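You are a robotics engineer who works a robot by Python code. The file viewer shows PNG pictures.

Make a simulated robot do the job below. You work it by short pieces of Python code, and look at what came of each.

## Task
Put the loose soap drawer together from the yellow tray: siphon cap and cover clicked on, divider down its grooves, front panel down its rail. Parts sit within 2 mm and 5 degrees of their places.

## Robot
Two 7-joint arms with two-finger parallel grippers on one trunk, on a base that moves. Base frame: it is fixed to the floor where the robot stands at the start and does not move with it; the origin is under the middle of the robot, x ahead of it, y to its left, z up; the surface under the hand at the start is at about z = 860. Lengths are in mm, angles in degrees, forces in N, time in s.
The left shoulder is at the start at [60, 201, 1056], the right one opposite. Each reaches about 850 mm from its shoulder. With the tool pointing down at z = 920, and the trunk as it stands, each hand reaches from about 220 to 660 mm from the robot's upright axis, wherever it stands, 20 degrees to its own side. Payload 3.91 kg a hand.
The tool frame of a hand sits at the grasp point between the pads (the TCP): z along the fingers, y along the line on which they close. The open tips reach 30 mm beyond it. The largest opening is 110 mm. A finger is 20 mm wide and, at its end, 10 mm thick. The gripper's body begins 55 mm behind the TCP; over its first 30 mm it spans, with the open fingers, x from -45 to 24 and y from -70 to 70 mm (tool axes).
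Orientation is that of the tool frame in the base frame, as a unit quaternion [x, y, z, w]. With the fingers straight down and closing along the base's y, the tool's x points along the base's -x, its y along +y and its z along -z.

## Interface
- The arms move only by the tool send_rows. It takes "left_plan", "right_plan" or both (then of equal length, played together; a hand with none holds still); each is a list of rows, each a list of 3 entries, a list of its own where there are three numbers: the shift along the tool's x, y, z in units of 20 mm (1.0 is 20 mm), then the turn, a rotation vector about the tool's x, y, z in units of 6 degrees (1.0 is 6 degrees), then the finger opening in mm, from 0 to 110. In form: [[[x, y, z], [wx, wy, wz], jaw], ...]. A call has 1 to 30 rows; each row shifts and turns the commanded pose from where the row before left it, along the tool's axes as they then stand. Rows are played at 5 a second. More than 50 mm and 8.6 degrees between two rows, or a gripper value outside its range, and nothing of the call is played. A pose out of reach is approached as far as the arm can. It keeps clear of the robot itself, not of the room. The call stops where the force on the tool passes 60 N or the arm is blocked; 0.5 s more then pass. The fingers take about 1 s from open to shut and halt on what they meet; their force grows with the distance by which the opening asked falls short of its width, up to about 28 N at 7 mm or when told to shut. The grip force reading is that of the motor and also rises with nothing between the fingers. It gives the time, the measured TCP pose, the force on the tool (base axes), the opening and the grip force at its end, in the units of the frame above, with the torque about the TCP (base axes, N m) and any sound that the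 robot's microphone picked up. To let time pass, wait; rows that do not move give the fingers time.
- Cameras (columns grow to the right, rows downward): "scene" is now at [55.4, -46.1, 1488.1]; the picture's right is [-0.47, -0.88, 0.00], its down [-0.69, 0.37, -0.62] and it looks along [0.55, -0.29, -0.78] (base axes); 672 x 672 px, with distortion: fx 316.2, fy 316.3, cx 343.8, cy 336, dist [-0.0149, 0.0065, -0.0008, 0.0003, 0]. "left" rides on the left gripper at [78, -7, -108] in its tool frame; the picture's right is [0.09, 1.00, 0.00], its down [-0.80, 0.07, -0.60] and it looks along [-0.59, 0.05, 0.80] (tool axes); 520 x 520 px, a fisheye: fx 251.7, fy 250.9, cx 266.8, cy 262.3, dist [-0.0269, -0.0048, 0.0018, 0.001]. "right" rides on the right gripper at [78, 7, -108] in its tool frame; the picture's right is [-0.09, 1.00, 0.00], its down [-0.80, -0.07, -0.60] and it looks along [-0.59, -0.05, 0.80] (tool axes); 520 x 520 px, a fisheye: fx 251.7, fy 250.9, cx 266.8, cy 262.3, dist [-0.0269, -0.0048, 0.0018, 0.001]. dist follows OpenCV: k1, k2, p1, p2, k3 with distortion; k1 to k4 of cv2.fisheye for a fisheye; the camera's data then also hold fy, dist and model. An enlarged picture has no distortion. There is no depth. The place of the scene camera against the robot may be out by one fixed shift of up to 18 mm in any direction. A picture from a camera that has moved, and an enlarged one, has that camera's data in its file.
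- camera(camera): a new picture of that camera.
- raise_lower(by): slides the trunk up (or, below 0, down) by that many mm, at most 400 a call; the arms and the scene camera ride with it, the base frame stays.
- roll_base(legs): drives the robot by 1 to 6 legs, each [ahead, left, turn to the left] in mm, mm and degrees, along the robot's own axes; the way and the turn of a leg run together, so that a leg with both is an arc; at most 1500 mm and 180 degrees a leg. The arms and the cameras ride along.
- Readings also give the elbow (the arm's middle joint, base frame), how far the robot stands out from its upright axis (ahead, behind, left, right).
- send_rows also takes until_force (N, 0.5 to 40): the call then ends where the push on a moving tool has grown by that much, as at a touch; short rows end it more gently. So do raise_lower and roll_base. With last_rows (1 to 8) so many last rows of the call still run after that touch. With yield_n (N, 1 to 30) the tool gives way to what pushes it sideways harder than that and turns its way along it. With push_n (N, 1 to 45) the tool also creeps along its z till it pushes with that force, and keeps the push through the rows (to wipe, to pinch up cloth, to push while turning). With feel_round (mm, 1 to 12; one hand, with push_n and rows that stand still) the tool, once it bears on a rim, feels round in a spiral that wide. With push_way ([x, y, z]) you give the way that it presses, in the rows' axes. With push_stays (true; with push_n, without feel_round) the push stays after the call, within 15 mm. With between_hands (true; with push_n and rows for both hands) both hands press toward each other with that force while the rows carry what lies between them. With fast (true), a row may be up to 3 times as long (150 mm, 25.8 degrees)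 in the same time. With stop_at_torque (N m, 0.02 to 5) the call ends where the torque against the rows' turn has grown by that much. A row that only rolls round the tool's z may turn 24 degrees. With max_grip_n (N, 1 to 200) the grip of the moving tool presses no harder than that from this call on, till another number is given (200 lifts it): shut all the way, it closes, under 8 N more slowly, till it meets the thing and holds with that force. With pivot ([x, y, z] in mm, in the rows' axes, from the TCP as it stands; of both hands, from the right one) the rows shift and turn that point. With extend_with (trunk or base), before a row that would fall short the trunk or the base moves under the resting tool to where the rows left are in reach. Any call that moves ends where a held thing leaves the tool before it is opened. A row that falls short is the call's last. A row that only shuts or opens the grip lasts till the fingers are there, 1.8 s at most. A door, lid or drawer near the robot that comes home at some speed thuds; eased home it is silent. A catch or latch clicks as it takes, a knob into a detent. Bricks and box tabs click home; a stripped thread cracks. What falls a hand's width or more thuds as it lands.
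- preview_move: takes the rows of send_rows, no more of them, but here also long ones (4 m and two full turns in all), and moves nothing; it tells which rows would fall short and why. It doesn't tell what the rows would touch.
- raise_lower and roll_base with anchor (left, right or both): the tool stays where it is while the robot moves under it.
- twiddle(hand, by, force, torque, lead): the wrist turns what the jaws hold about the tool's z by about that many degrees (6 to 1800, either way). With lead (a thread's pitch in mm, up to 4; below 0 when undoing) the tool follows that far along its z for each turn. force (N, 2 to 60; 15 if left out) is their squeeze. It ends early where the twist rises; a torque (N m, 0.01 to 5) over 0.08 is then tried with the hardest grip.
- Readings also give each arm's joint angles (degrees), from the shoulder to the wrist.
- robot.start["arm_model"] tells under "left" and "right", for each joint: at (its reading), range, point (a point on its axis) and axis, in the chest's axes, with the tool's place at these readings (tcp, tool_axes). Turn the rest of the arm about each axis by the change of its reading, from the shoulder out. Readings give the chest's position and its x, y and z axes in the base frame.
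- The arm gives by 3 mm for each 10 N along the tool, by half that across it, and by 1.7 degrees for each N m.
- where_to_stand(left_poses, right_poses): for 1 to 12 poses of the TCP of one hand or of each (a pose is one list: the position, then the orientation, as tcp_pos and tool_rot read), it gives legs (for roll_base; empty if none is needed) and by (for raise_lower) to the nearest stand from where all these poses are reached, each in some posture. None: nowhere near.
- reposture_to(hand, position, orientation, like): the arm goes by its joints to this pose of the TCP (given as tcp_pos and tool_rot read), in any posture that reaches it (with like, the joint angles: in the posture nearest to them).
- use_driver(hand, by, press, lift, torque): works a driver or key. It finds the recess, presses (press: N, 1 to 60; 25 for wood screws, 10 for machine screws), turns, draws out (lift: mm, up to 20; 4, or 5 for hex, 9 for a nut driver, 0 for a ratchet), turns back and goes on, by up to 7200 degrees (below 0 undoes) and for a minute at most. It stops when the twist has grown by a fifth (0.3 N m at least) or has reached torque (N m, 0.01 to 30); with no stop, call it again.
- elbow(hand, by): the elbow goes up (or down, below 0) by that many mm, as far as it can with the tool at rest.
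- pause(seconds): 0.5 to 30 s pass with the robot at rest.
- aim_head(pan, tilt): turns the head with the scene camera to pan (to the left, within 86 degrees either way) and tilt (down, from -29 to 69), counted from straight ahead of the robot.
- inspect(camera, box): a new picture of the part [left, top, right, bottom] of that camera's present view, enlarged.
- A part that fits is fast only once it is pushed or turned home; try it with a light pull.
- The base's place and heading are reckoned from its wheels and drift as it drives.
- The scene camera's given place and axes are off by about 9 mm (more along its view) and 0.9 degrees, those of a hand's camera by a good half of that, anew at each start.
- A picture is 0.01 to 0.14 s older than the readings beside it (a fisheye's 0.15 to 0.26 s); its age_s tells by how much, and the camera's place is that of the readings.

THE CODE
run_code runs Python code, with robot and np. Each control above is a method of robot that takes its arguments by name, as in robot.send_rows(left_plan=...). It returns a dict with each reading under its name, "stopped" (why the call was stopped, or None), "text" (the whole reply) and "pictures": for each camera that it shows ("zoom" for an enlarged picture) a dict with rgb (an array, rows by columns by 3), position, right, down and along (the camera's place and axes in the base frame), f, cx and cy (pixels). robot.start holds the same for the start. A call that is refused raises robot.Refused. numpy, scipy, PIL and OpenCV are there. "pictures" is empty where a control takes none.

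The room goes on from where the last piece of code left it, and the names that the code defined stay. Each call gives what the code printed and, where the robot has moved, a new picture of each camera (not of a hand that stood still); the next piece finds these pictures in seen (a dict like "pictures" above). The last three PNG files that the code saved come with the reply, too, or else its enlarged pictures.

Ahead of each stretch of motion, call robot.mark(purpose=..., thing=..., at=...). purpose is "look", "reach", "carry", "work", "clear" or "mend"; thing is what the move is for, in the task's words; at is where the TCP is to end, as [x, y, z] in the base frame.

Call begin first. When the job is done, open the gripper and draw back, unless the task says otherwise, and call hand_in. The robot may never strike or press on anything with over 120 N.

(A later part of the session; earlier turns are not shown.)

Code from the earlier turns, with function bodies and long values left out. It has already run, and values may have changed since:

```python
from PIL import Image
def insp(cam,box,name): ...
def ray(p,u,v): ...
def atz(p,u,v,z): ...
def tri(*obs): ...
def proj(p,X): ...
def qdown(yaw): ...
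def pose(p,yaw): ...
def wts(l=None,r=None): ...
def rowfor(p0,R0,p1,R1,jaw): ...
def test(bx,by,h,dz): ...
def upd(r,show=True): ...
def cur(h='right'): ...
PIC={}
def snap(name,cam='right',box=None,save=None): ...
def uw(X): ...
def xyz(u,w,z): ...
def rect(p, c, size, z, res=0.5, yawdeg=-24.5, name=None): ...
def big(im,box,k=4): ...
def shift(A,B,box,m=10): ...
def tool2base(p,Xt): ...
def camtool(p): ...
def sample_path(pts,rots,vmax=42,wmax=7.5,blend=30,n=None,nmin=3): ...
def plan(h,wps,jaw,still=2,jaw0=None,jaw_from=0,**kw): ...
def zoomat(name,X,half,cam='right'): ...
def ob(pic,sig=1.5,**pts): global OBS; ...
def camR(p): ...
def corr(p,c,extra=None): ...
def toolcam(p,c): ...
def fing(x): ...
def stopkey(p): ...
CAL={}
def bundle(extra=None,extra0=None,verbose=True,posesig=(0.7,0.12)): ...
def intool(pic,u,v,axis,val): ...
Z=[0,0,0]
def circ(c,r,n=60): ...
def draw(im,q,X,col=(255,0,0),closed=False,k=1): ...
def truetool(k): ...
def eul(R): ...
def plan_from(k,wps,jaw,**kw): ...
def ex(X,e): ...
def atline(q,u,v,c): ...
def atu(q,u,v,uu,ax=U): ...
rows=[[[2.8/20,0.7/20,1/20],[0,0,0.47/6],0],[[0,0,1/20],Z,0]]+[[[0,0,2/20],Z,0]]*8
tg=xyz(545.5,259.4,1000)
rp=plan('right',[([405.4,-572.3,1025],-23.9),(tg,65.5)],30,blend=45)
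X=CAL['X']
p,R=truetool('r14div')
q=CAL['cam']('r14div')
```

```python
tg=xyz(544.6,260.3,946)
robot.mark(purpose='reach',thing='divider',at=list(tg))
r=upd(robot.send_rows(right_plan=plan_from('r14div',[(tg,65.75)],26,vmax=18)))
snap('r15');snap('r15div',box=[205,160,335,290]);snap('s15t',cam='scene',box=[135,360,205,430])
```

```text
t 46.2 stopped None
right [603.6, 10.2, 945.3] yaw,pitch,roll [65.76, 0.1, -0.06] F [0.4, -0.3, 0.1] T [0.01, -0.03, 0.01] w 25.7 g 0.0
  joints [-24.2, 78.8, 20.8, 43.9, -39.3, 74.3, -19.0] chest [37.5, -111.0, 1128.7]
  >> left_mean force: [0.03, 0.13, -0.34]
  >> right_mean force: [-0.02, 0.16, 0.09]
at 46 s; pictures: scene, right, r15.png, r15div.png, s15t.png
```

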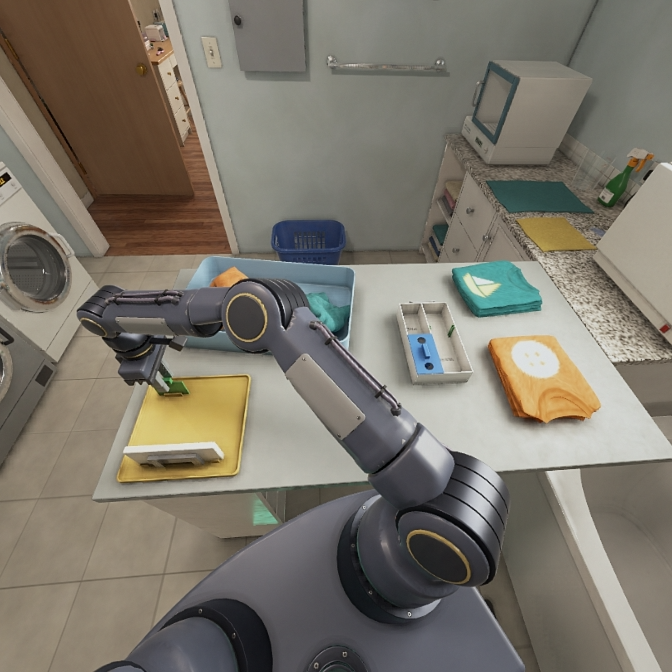

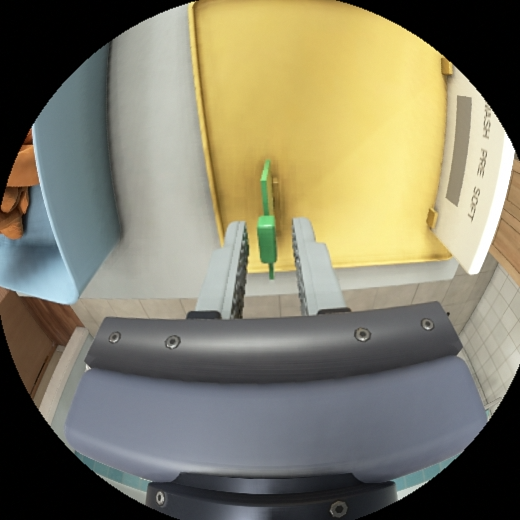

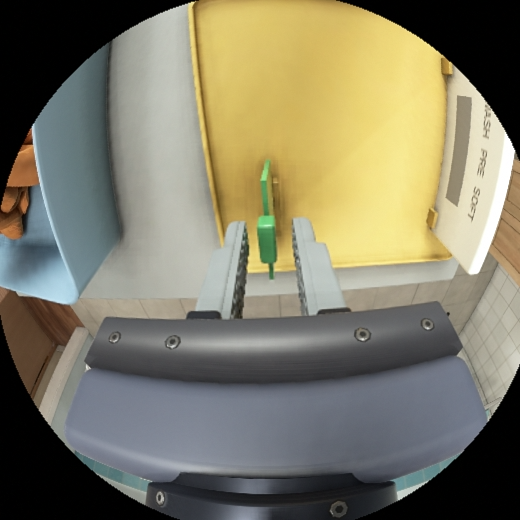

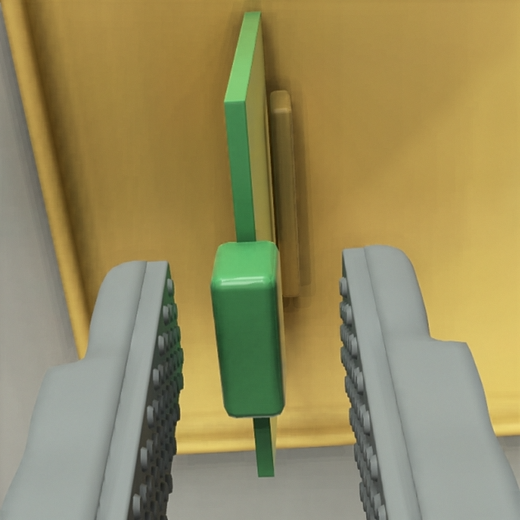

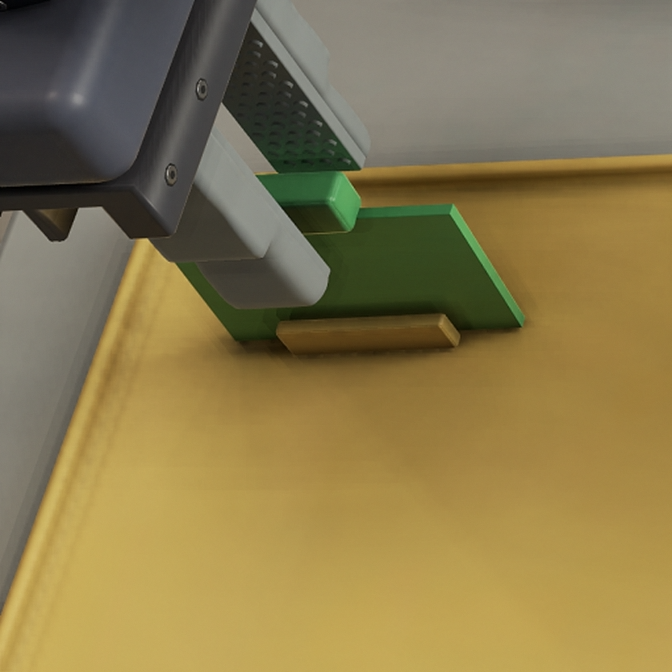

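```python
ob('r15div',dBR=(260,12),dBRf=(245,13),dTR=(245,101),dTRf=(224,102),dTL=(274,476),dTLf=(258,477),tab=(250,348))
robot.mark(purpose='reach',thing='divider',at=list(tg))
r=upd(robot.send_rows(right_plan=[[Z,Z,0],[Z,Z,0]]))
snap('r16div',box=[205,160,335,290]);snap('s16g',cam='scene',box=[415,295,475,355]);snap('s16t',cam='scene',box=[135,360,205,430])
```

```text
t 47.3 stopped None
right [603.7, 10.7, 946.4] yaw,pitch,roll [65.92, -0.23, 0.28] F [-1.5, -0.4, 2.6] T [0.05, 0.08, 0.04] w 8.9 g 28.6
  joints [-24.1, 78.4, 20.8, 44.8, -39.4, 73.6, -18.8] chest [37.1, -111.1, 1128.7]
  >> left_mean force: [-0.01, -0.11, 0.17]
  >> right_mean force: [-0.8, -0.35, 0.76]
at 47 s; pictures: scene, right, r16div.png, s16g.png, s16t.png
```

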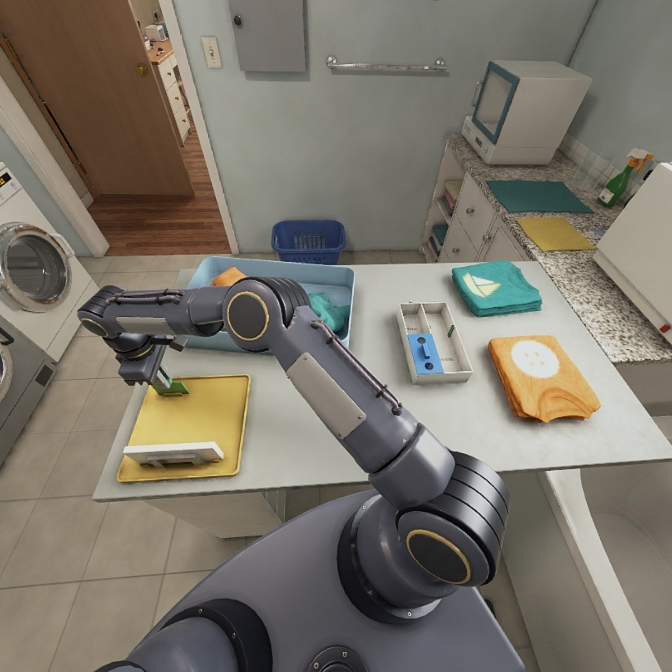

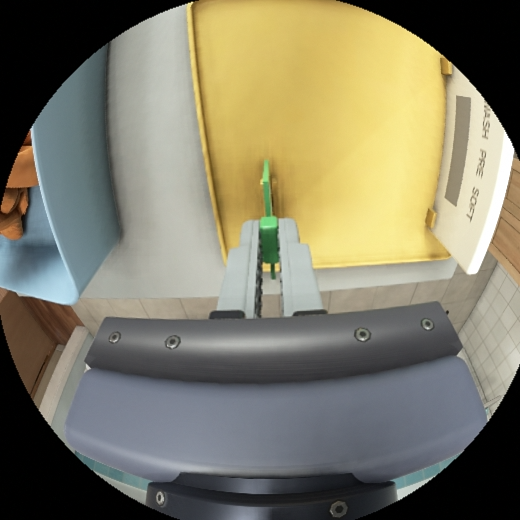

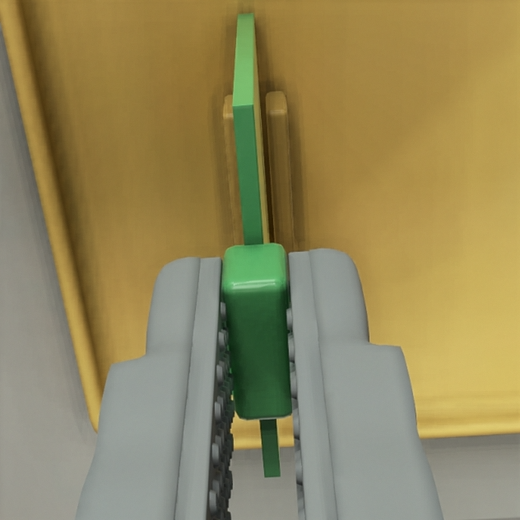

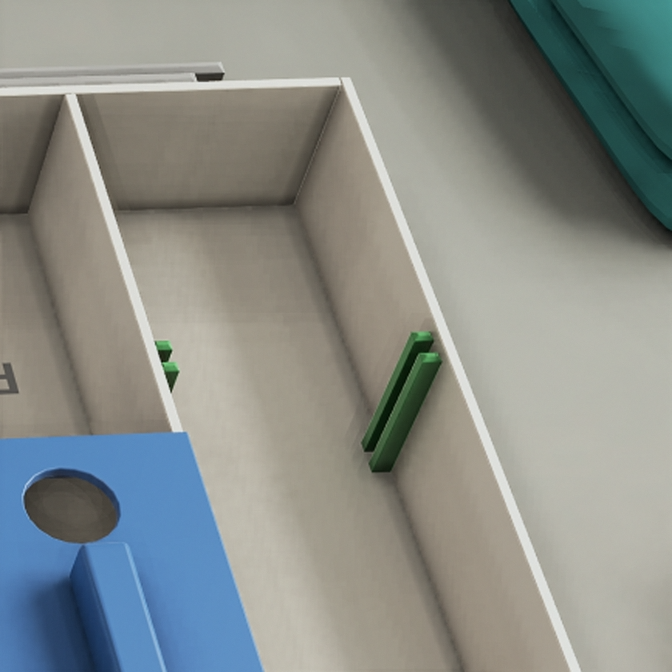

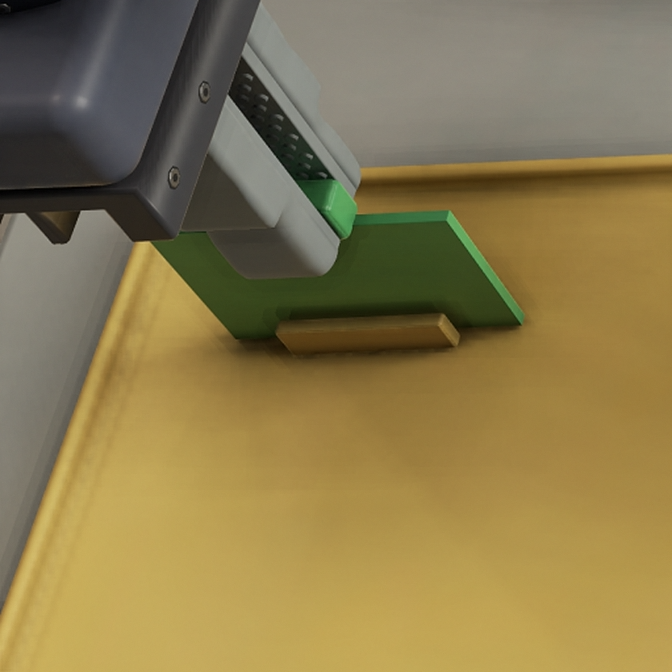

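```python
ob('r5gr',gRn=(68,302),gRf=(75,320));ob('r12far',gRn=(76,328),gRf=(83,343));ob('s2d',gRn=(463,243),gRf=(458,231))
bundle(ex,[910,860,874],verbose=False);X=CAL['X']
for n in ('gRn','gRf','FR','FL','NR'): print(n,uw(X[n]))
zg=(X['gRn'][2]+X['gRf'][2])/2
q=CAL['cam']('s16g')
for uv in [(430,357),(422,336),(169,367),(162,345)]: print(uv,uw(atz(q,*uv,zg)))
print('FR',uw(atz(q,351,77,CAL['e'][0])))
q=CAL['cam']('s14d')
for n,uv in [('gRn',(461,245)),('gRf',(456,233)),('FR',(412,77)),('FL',(96,87)),('NR',(595,547))]: print(n,uw(atz(q,*uv,zg if n[0]=='g' else CAL['e'][0])))
p,R=truetool('r15div');print(uw(p),eul(R))
for n in ('dTL','dTLf','dTR','dTRf','dBR','dBRf','dBL','tab'): print(n,R.inv().apply(X[n]-p))
print('now',intool('r16div',234,106,2,28),intool('r16div',254,105,2,28),intool('r16div',264,477,2,28),intool('r16div',280,476,2,28),intool('r16div',238,15,2,79.5),intool('r16div',254,14,2,79.5))
```

```text
gRn [ 693.73 -454.9   905.59]
gRf [ 699.09 -453.78  907.3 ]
FR [ 785.12 -457.78  910.39]
FL [ 783.84 -318.92  910.44]
NR [ 546.12 -459.72  910.44]
(430, 357) [ 692.25 -452.33  906.45]
(422, 336) [ 699.03 -452.29  906.45]
(169, 367) [ 691.72 -387.24  906.45]
(162, 345) [ 698.77 -387.21  906.45]
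FR [ 784.36 -456.89  910.41]
gRn [ 692.08 -452.23  906.45]
gRf [ 698.53 -452.03  906.45]
FR [ 784.   -456.19  910.41]
FL [ 783.04 -317.89  910.41]
NR [ 544.96 -457.59  910.41]
[545.44 260.16 946.1 ] [65.76  0.15 -0.05]
dTL [-34.76   0.42  28.19]
dTLf [-34.95  -2.53  28.32]
dTR [34.36  0.35 28.13]
dTRf [34.2  -2.5  28.54]
dBR [34.    2.73 79.24]
dBRf [33.93 -0.13 80.25]
dBL [-35.15   2.82  79.1 ]
tab [ 0.1  -1.48 17.18]
now [33.71 -1.21 28.  ] [33.64  1.6  28.  ] [-34.77  -1.44  28.  ] [-34.74   1.52  28.  ] [33.75 -1.42 79.5 ] [33.71  1.55 79.5 ]
at 47 s; pictures: none, as the robot has not moved
```

```python
tg=xyz(695.5,-419.5,998)
robot.mark(purpose='carry',thing='divider',at=list(tg))
rp=plan_from('r15div',[(xyz(545.4,260.2,1035),65.8),(xyz(565,-200,1040),65.9),(xyz(695.5,-419.5,1040),65.9),(tg,65.9)],0,blend=[55,150,35])
print(len(rp),robot.preview_move(right_plan=rp)['text'])
r=upd(robot.send_rows(right_plan=rp))
snap('r17');snap('r17w',box=[130,100,410,330]);snap('r17div',box=[220,140,310,230]);snap('s17g',cam='scene',box=[415,295,475,355])
```

```text
25 every row is in reach
t 53.0 stopped None
right [458.1, -669.3, 994.6] yaw,pitch,roll [65.82, -0.45, 0.15] F [0.5, -0.7, -0.5] T [0.0, 0.0, -0.04] w 8.9 g 28.0
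  joints [48.9, 32.3, 13.2, 76.2, -25.6, 61.3, -94.0] chest [35.6, -113.9, 1127.2]
  >> left_mean force: [-0.05, 0.14, -0.01]
  >> right_mean force: [0.01, -0.12, -0.12]
at 53 s; pictures: scene, right, r17w.png, r17div.png, s17g.png
```

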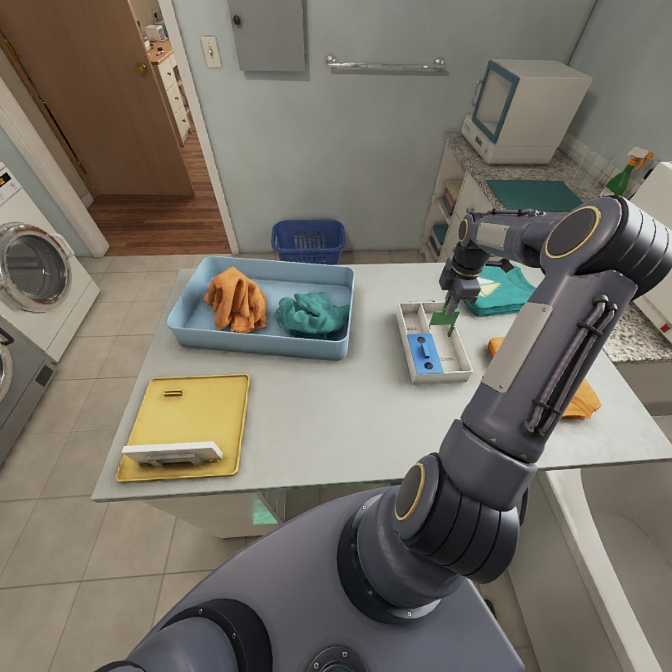

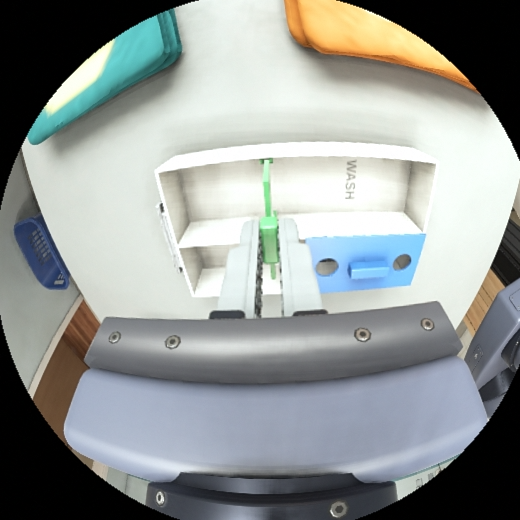

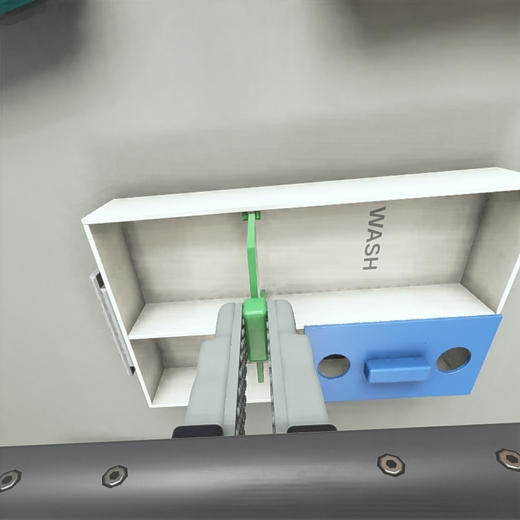

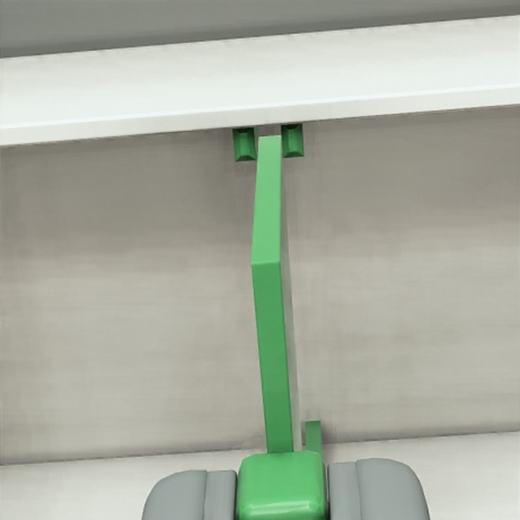

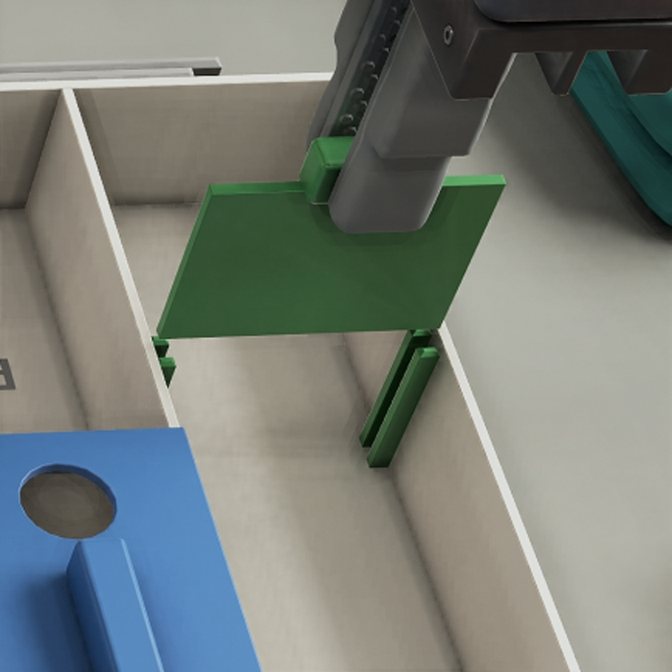

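```python
snap('r17g',box=[245,140,289,184]);snap('r17rail',box=[135,160,235,305]);snap('r17near',box=[300,135,445,300])
```

```text
at 53 s; pictures: r17g.png, r17rail.png, r17near.png
```

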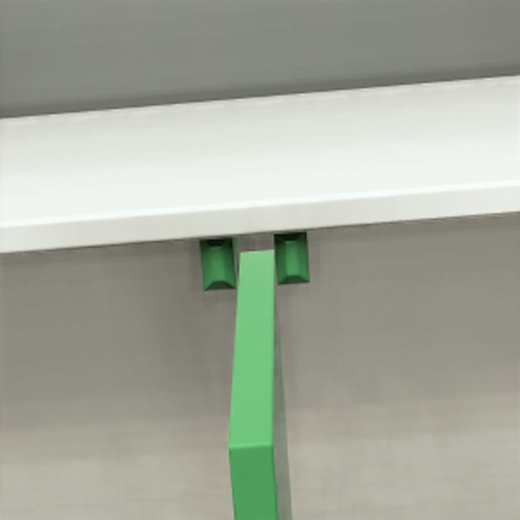

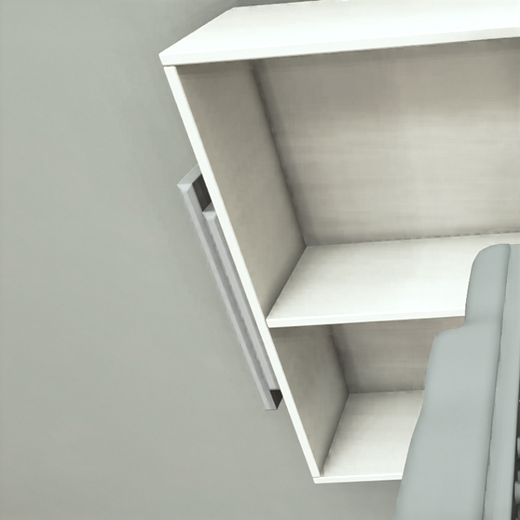

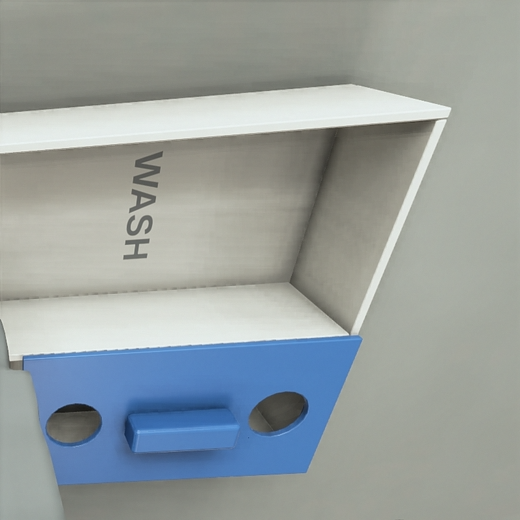

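```python
snap('r17rail2',box=[140,195,215,280]);snap('s17d',cam='scene',box=[385,290,485,390]);snap('s17g2',cam='scene',box=[422,304,466,348])
```

```text
at 53 s; pictures: r17rail2.png, s17d.png, s17g2.png
```

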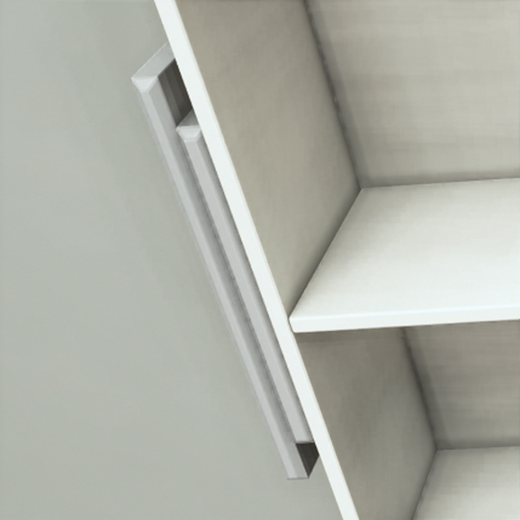

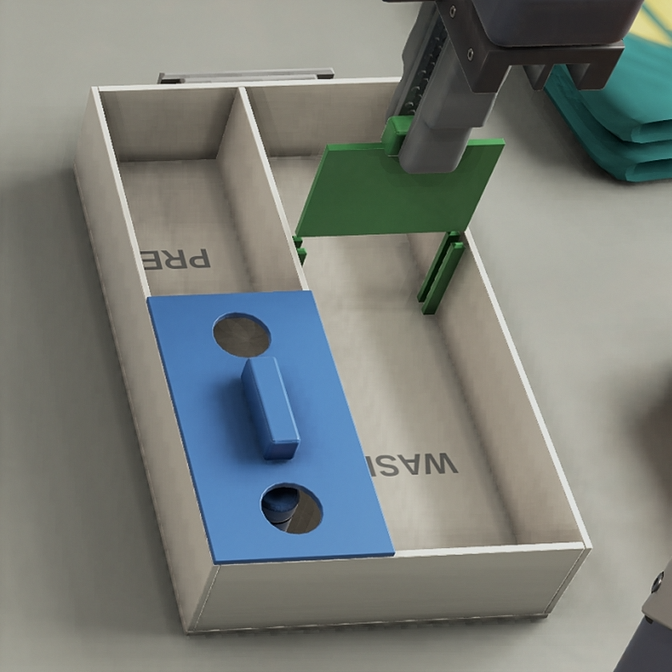

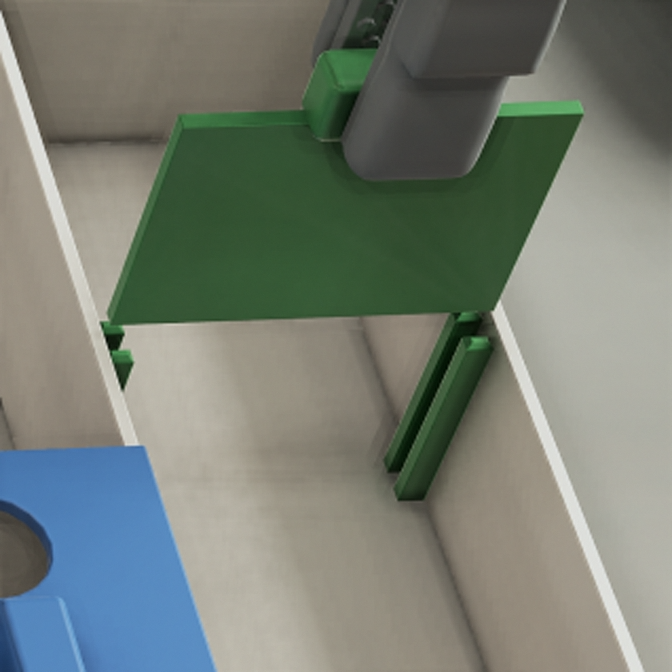

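```python
ob('r17rail',FR2=(159,54),FL2=(314,484),fT2=(267,324))
ob('r17rail2',fT2=(291,325))
ob('r17near',NR2=(451,108),vNR=(362,337),vNL=(307,472),vFR=(22,358),vHn=(277,413),vHf=(74,424))
ob('s17d',FL2=(92,87),NR2=(592,547),vNR=(394,551),vNL=(212,558),vFR=(311,291),vHn=(292,508),vHf=(242,335),fT2=(240,87))
ob('s14d',FL2=(96,87),FR2=(412,77),NR2=(595,547),vNR=(398,551),vNL=(216,558),vFR=(315,291),vHn=(296,507),vHf=(246,334))
ob('s16g',FR2=(351,77),g2n=(430,357),g2f=(422,336))
ob('r17g',eBRn=(274,250),eTRn=(273,446),eTRf=(229,449),g2n=(291,258),g2f=(218,264))
ob('s17g2',eBRn=(494,310),eTRn=(583,114),eTRf=(580,101),g2n=(477,342),g2f=(467,316))
ex1=ex
def ex(X,e):
    o=ex1(X,e)
    for n in ('NR2','FR2','FL2','fT2'): o.append((X[n][2]-e[0])/0.3)
    for n in ('vNR','vNL','vFR','vHn','vHf'): o.append((X[n][2]-e[3])/0.3)
    o.append((np.linalg.norm(X['FR2']-X['NR2'])-np.linalg.norm(X['FR']-X['NR']))/0.3)
    o.append((np.linalg.norm(X['FR2']-X['FL2'])-np.linalg.norm(X['FR']-X['FL']))/0.3)
    return o
bundle(ex,[910,860,874,913],verbose=False);X=CAL['X'];print(CAL['e'],CAL['C']['right'])
for n in ('FR2','FL2','NR2','fT2','vNR','vNL','vFR','g2n','g2f','eBRn','eTRn','eTRf'): print(n,uw(X[n]))
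q=CAL['cam']('s17g2');zg=(X['g2n'][2]+X['g2f'][2])/2
print('left ribs',uw(atz(q,121,355,zg)),uw(atz(q,112,327,zg)),'eBLn',uw(atz(q,113,324,X['eBRn'][2])),'eTLn',uw(atz(q,184,128,X['eTRn'][2])))
q=CAL['cam']('r17g');print('wall inner',uw(atz(q,255,232,CAL['e'][0])),'outer',uw(atz(q,255,200,CAL['e'][0])))
q=CAL['cam']('r17rail');print('mid wall',uw(atz(q,440,309,CAL['e'][0])),uw(atz(q,440,318,CAL['e'][0])))
p,R=truetool('r17g');print(uw(p),eul(R))
for t in ([33.7,0.1,79.7],[-34.8,0.1,79.7]): print(uw(p+R.apply(t)))
```

```text
[910.71 862.4  873.02 913.41] [-2.17 -1.66  6.75 -0.02  0.06 -0.74]
FR2 [ 784.79 -455.96  910.76]
FL2 [ 783.95 -317.27  910.81]
NR2 [ 545.7  -457.39  910.67]
fT2 [ 781.44 -381.32  910.67]
vNR [ 545.59 -384.11  913.39]
vNL [ 545.36 -318.17  913.51]
vFR [ 666.4  -383.34  913.32]
g2n [ 691.78 -451.04  908.16]
g2f [ 698.43 -450.99  908.  ]
eBRn [ 693.27 -453.19  914.48]
eTRn [ 693.08 -452.7   965.29]
eTRf [ 696.   -452.83  965.6 ]
left ribs [ 691.46 -386.51  908.08] [ 698.02 -386.46  908.08] eBLn [ 693.27 -383.96  914.48] eTLn [ 692.7  -383.7   965.29]
wall inner [ 694.86 -454.03  910.71] outer [ 694.67 -456.68  910.71]
mid wall [ 730.57 -383.03  910.71] [ 731.04 -380.02  910.71]
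[ 694.27 -419.59  994.37] [65.74 -0.29  0.03]
[ 694.66 -453.08  914.58]
[ 694.37 -384.58  914.76]
at 53 s; pictures: none, as the robot has not moved
```

```python
robot.mark(purpose='carry',thing='divider',at=list(xyz(694.7,-419.3,944)))
rows=[[[-0.2/20,-0.3/20,1.5/20],Z,0]]+[[[0,0,2/20],Z,0]]*5+[[[0,0,4/20],Z,0]]*8+[[[0,0,2/20],Z,0]]*6
r=upd(robot.send_rows(right_plan=rows,until_force=5))
snap('r18');snap('r18w',box=[100,100,440,340]);snap('r18div',box=[220,140,310,230]);snap('s18g',cam='scene',box=[415,300,475,360])
```

```text
t 54.8 stopped stopped in row 6 (right hand): the force on the tool changed by as much as was asked; the commanded pose now lies on the row's line, as far along as the tool got
right [460.3, -670.3, 985.6] yaw,pitch,roll [65.82, -0.29, 0.19] F [0.3, -0.5, -0.4] T [0.02, 0.0, 0.02] w 8.9 g 28.5
  joints [49.0, 33.1, 13.0, 76.2, -25.8, 60.6, -94.0] chest [35.6, -114.0, 1127.2]
at 55 s; pictures: scene, right, r18w.png, r18div.png, s18g.png
```

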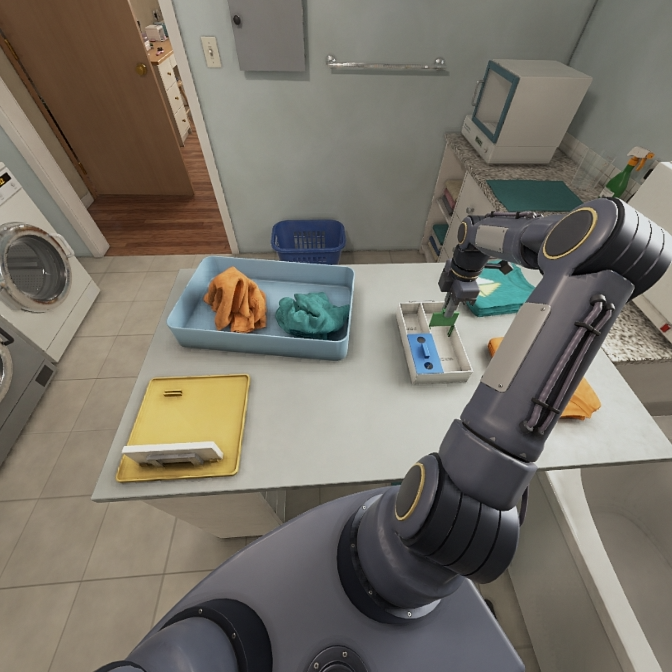

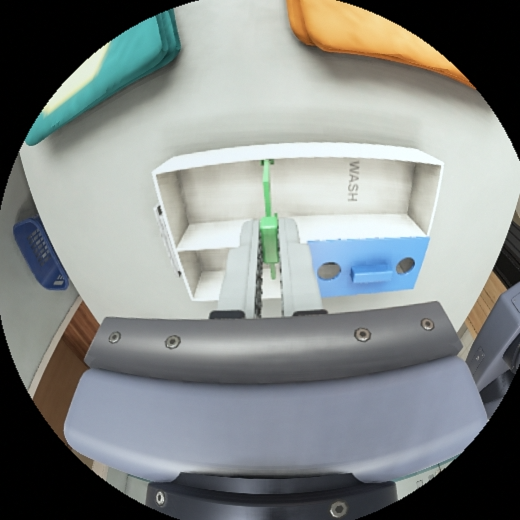

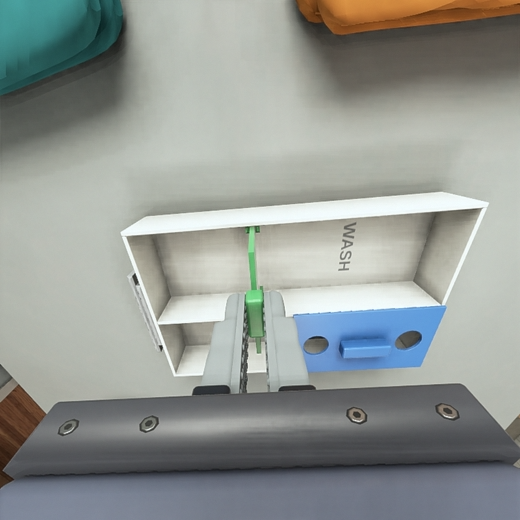

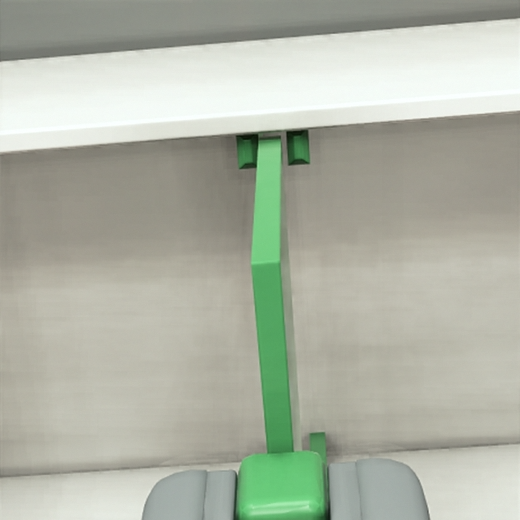

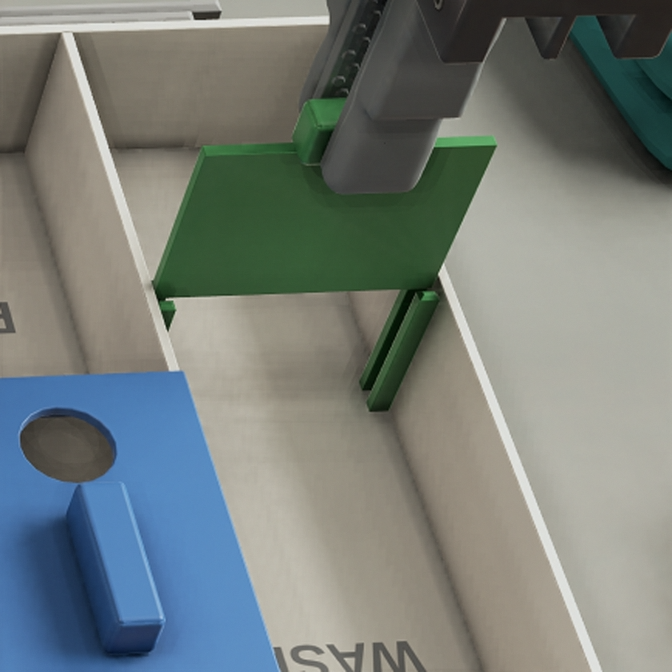

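```python
snap('r18g',box=[245,140,289,184]);snap('s18g2',cam='scene',box=[422,304,466,348])
snap('r18rail',box=[135,160,235,305]);snap('r18near',box=[300,135,455,300])
Image.fromarray(np.hstack([big(PIC[k]['rgb'],(170,200,340,330),3) for k in ('r17g','r18g')])).save('a.png')
Image.fromarray(np.vstack([np.hstack([big(PIC[k]['rgb'],b,4) for k in ('s17g2','s18g2')]) for b in ((60,280,200,410),(410,270,550,400))])).save('b.png')
```

```text
at 55 s; pictures: r18near.png, a.png, b.png
```

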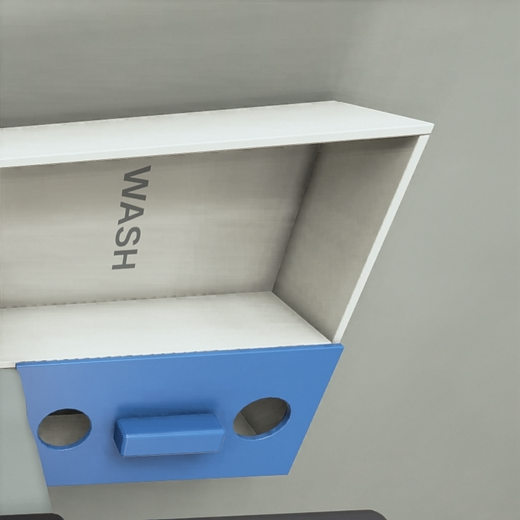

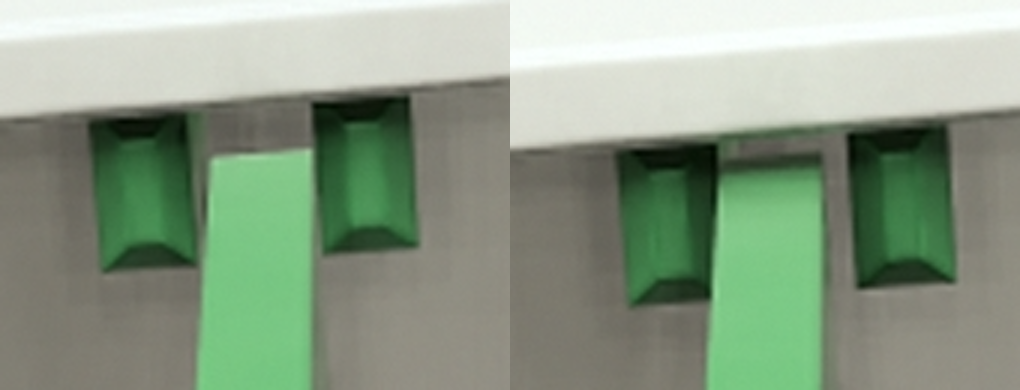

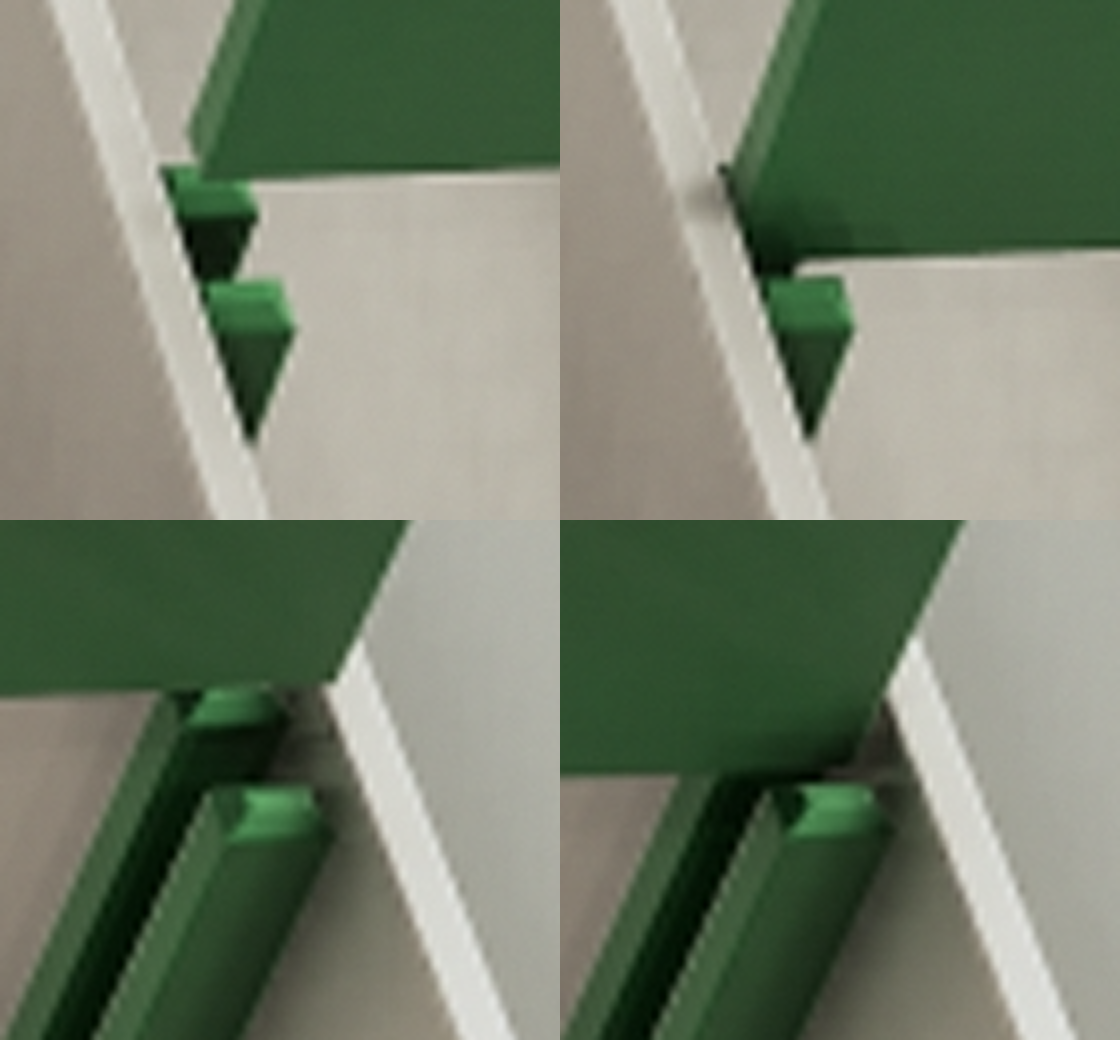

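View /workdir/runs/start0/r18rail.png

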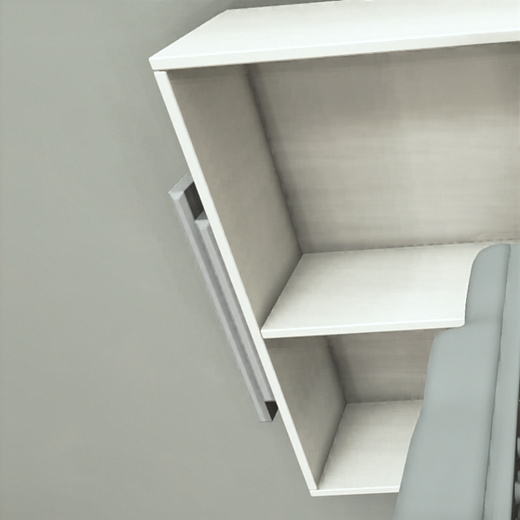

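```python
ob('r18rail',FR2=(149,60),FL2=(310,496),fT2=(262,334))
ob('r18near',NR2=(434,125),vNR=(343,345),vNL=(289,474),vFR=(16,364),vHn=(262,417),vHf=(64,428))
ob('r18g',g2n=(170+(902-510)/3,200+207/3),g2f=(170+(666-510)/3,200+227/3),sig=0.7)
ob('r17g',g2n=(170+365/3,200+175/3),g2f=(170+144/3,200+194/3),eBRn=(170+311/3,200+150/3),sig=0.7)
bundle(ex,[910,860,874,913],verbose=False);X=CAL['X']
for k in ('r17g','r18g'):
    p,R=truetool(k);print(k,uw(p),eul(R))
    for t in ([33.7,0.1,79.7],[-34.8,0.1,79.7]): print('  ',uw(p+R.apply(t)))
print(uw(X['g2n']),uw(X['g2f']),uw(X['eBRn']))
q=CAL['cam']('s17g2');q2=CAL['cam']('s18g2');print(q['position'],q2['position'])
for z in (906,907,908): print(z,uw(atz(q2,410+(856-560)/4,270+(770-520)/4,z)),uw(atz(q2,60+(800-560)/4,280+259/4,z)))
print('before',uw(atz(q,410+333/4,270+(683-520)/4,X['eBRn'][2])),uw(atz(q,60+203/4,280+178/4,X['eBRn'][2])))
zg=X['g2n'][2]
print('ribs',uw(atz(q,410+280/4,270+(798-520)/4,zg)),uw(atz(q,60+240/4,280+292/4,zg)),uw(atz(q,60+205/4,280+178/4,zg)))
```

```text
r17g [ 694.91 -419.89  994.64] [65.76 -0.3   0.02]
   [ 695.33 -453.38  914.86]
   [ 695.02 -384.89  915.03]
r18g [ 695.72 -419.37  987.95] [65.76 -0.28  0.12]
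   [ 696.06 -452.75  908.12]
   [ 695.75 -384.25  908.39]
[ 692.38 -451.24  908.22] [ 699.26 -451.11  908.  ] [ 693.92 -453.48  914.45]
[  97.86 -156.92 1547.61] [  97.88 -156.94 1547.64]
906 [ 695.81 -454.45  906.  ] [ 695.67 -388.07  906.  ]
907 [ 694.96 -453.9   907.  ] [ 694.83 -387.63  907.  ]
908 [ 694.12 -453.35  908.  ] [ 693.98 -387.18  908.  ]
before [ 694.21 -452.88  914.45] [ 693.86 -383.71  914.45]
ribs [ 692.9  -451.98  908.22] [ 692.47 -386.55  908.22] [ 699.16 -386.57  908.22]
at 55 s; pictures: none, as the robot has not moved
```

```python
robot.mark(purpose='carry',thing='divider',at=list(xyz(695.2,-419.3,944)))
rows=[[[0,0.55/20,0],Z,0],[[0,0,1/20],Z,0]]+[[[0,0,2/20],Z,0]]*2+[[[0,0,4/20],Z,0]]*8+[[[0,0,2/20],Z,0]]*7
r=upd(robot.send_rows(right_plan=rows,until_force=5))
snap('r19');snap('r19g',box=[245,140,289,184]);snap('r19w',box=[80,100,460,360]);snap('s19g',cam='scene',box=[415,300,475,360])
```

```text
t 58.7 stopped stopped in row 17 (right hand): the force on the tool changed by as much as was asked; the commanded pose now lies on the row's line, as far along as the tool got
right [459.4, -670.4, 944.7] yaw,pitch,roll [65.92, -0.29, 0.19] F [-0.4, 0.1, 0.3] T [0.04, 0.02, -0.01] w 8.9 g 27.9
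  joints [49.3, 37.1, 11.9, 77.2, -26.9, 55.4, -93.2] chest [35.6, -114.0, 1127.2]
at 59 s; pictures: scene, right, r19g.png, r19w.png, s19g.png
```

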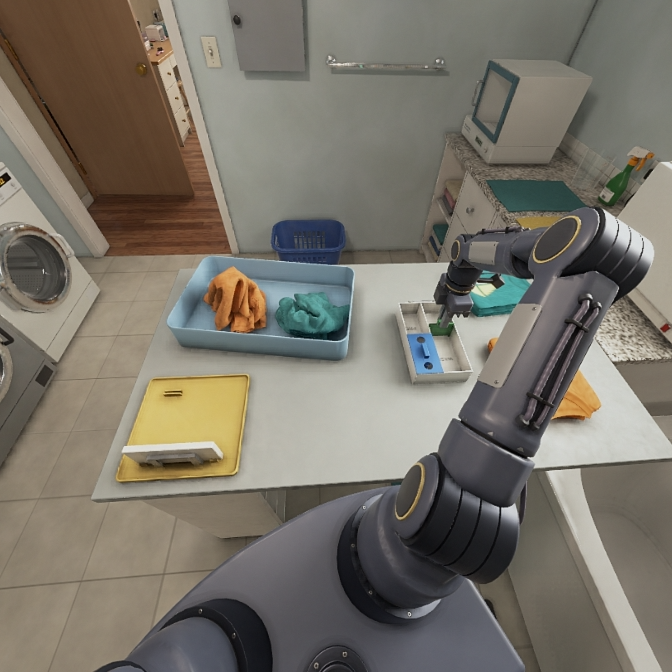

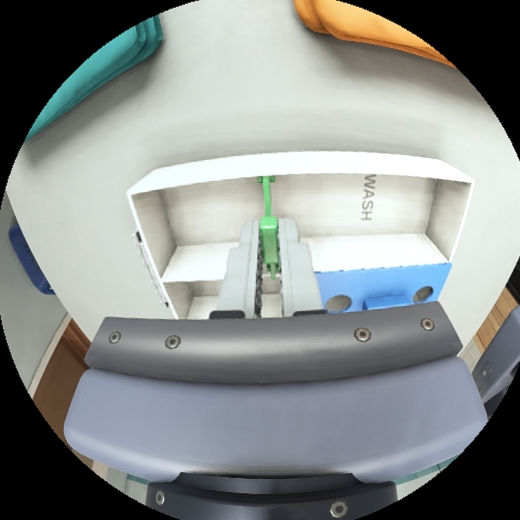

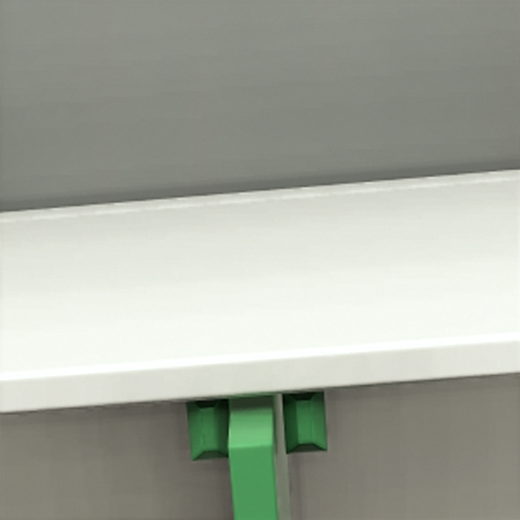

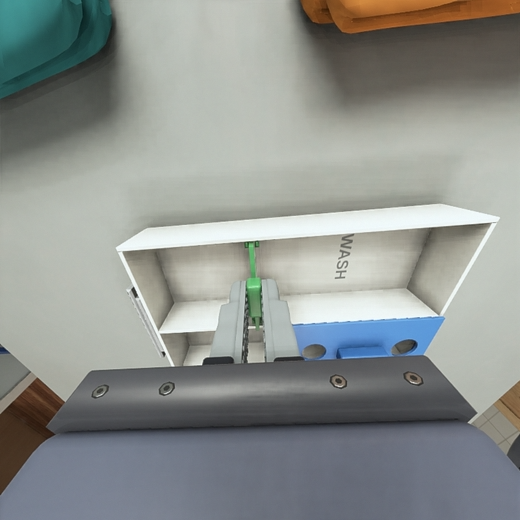

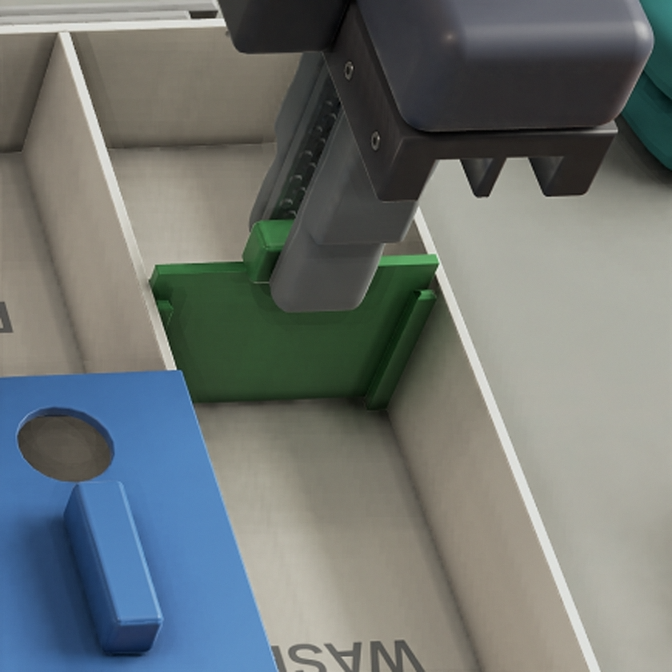

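```python
q=corr(PIC['s19g'],CAL['C']['scene'],CAL['E'][stopkey(PIC['s18g2'])])
print('rib foot',uw(atu(q,378,409,691.0)),'divider foot',uw(atu(q,300,399,694.1)),uw(atu(q,210,402,693.9)),'far wall foot',uw(atu(q,190,147,782)),'div top',uw(atu(q,400,266,694.1)))
snap('r19rail',box=[105,175,205,325]);snap('r19rail2',box=[115,222,195,312]);snap('r19near',box=[310,140,490,320])
```

```text
Traceback (most recent call last):
  File "code53", line 2, in <module>
    q=corr(PIC['s19g'],CAL['C']['scene'],CAL['E'][stopkey(PIC['s18g2'])])
                                         ~~~~~~~~^^^^^^^^^^^^^^^^^^^^^^^
KeyError: ('scene', np.float64(90.5), np.float64(-159.1), np.float64(1559.0))
at 59 s; pictures: none, as the robot has not moved
```

```python
q=corr(PIC['s19g'],CAL['C']['scene'],CAL['E'][stopkey(PIC['s17g2'])])
print('rib foot',uw(atu(q,378,409,691.0)),'divider foot',uw(atu(q,300,399,694.1)),uw(atu(q,210,402,693.9)),'far wall foot',uw(atu(q,190,147,782)),'div top',uw(atu(q,400,266,694.1)))
snap('r19rail',box=[105,175,205,325]);snap('r19rail2',box=[115,222,195,312]);snap('r19near',box=[310,140,490,320])
```

```text
rib foot [ 691.   -450.85  866.16] divider foot [ 694.1  -431.27  867.38] [ 693.9  -408.05  867.66] far wall foot [ 782.   -424.76  866.55] div top [ 694.1  -442.18  917.52]
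at 59 s; pictures: r19rail.png, r19rail2.png, r19near.png
```

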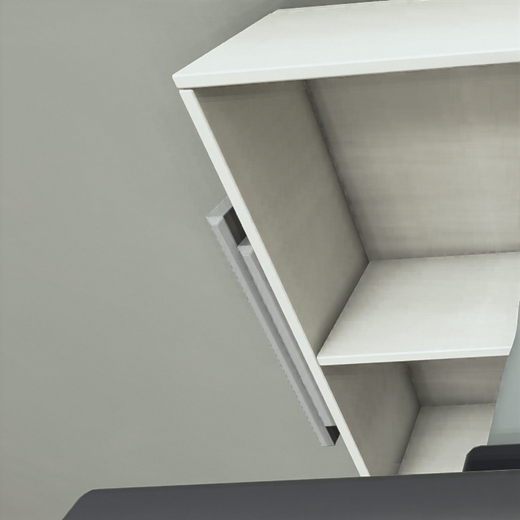

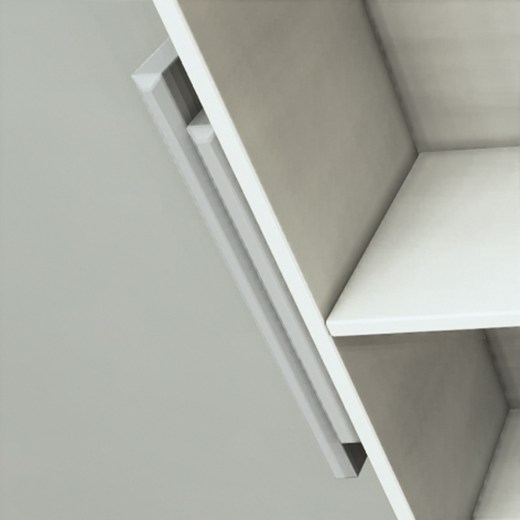

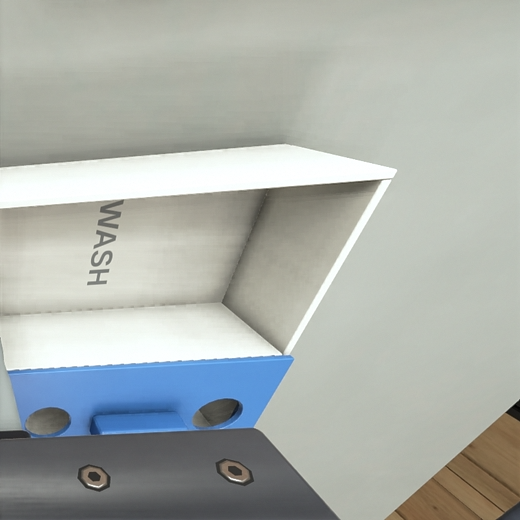

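```python
robot.mark(purpose='work',thing='divider',at=list(xyz(695.2,-419.3,943.5)))
r=upd(robot.send_rows(right_plan=[[[0,0,1/20],Z,0]]*6,until_force=11))
snap('r20g',box=[245,140,289,184]);snap('s20g',cam='scene',box=[415,300,475,360])
print(shift(PIC['s19g']['rgb'],PIC['s20g']['rgb'],(145,255,230,290)),shift(PIC['s19g']['rgb'],PIC['s20g']['rgb'],(10,400,130,490)))
```

```text
t 60.6 stopped stopped in row 6 (right hand): the force on the tool changed by as much as was asked; the commanded pose now lies on the row's line, as far along as the tool got
right [459.5, -670.5, 944.6] yaw,pitch,roll [65.82, -0.29, 0.19] F [-0.8, -1.3, 2.7] T [0.08, 0.01, 0.03] w 8.9 g 27.8
  joints [49.3, 37.2, 11.9, 77.1, -26.8, 55.5, -93.3] chest [35.4, -113.9, 1127.1]
(-0.25, -0.125, 1.0) (-0.25, -0.375, 1.0)
at 61 s; pictures: scene, r20g.png, s20g.png
```

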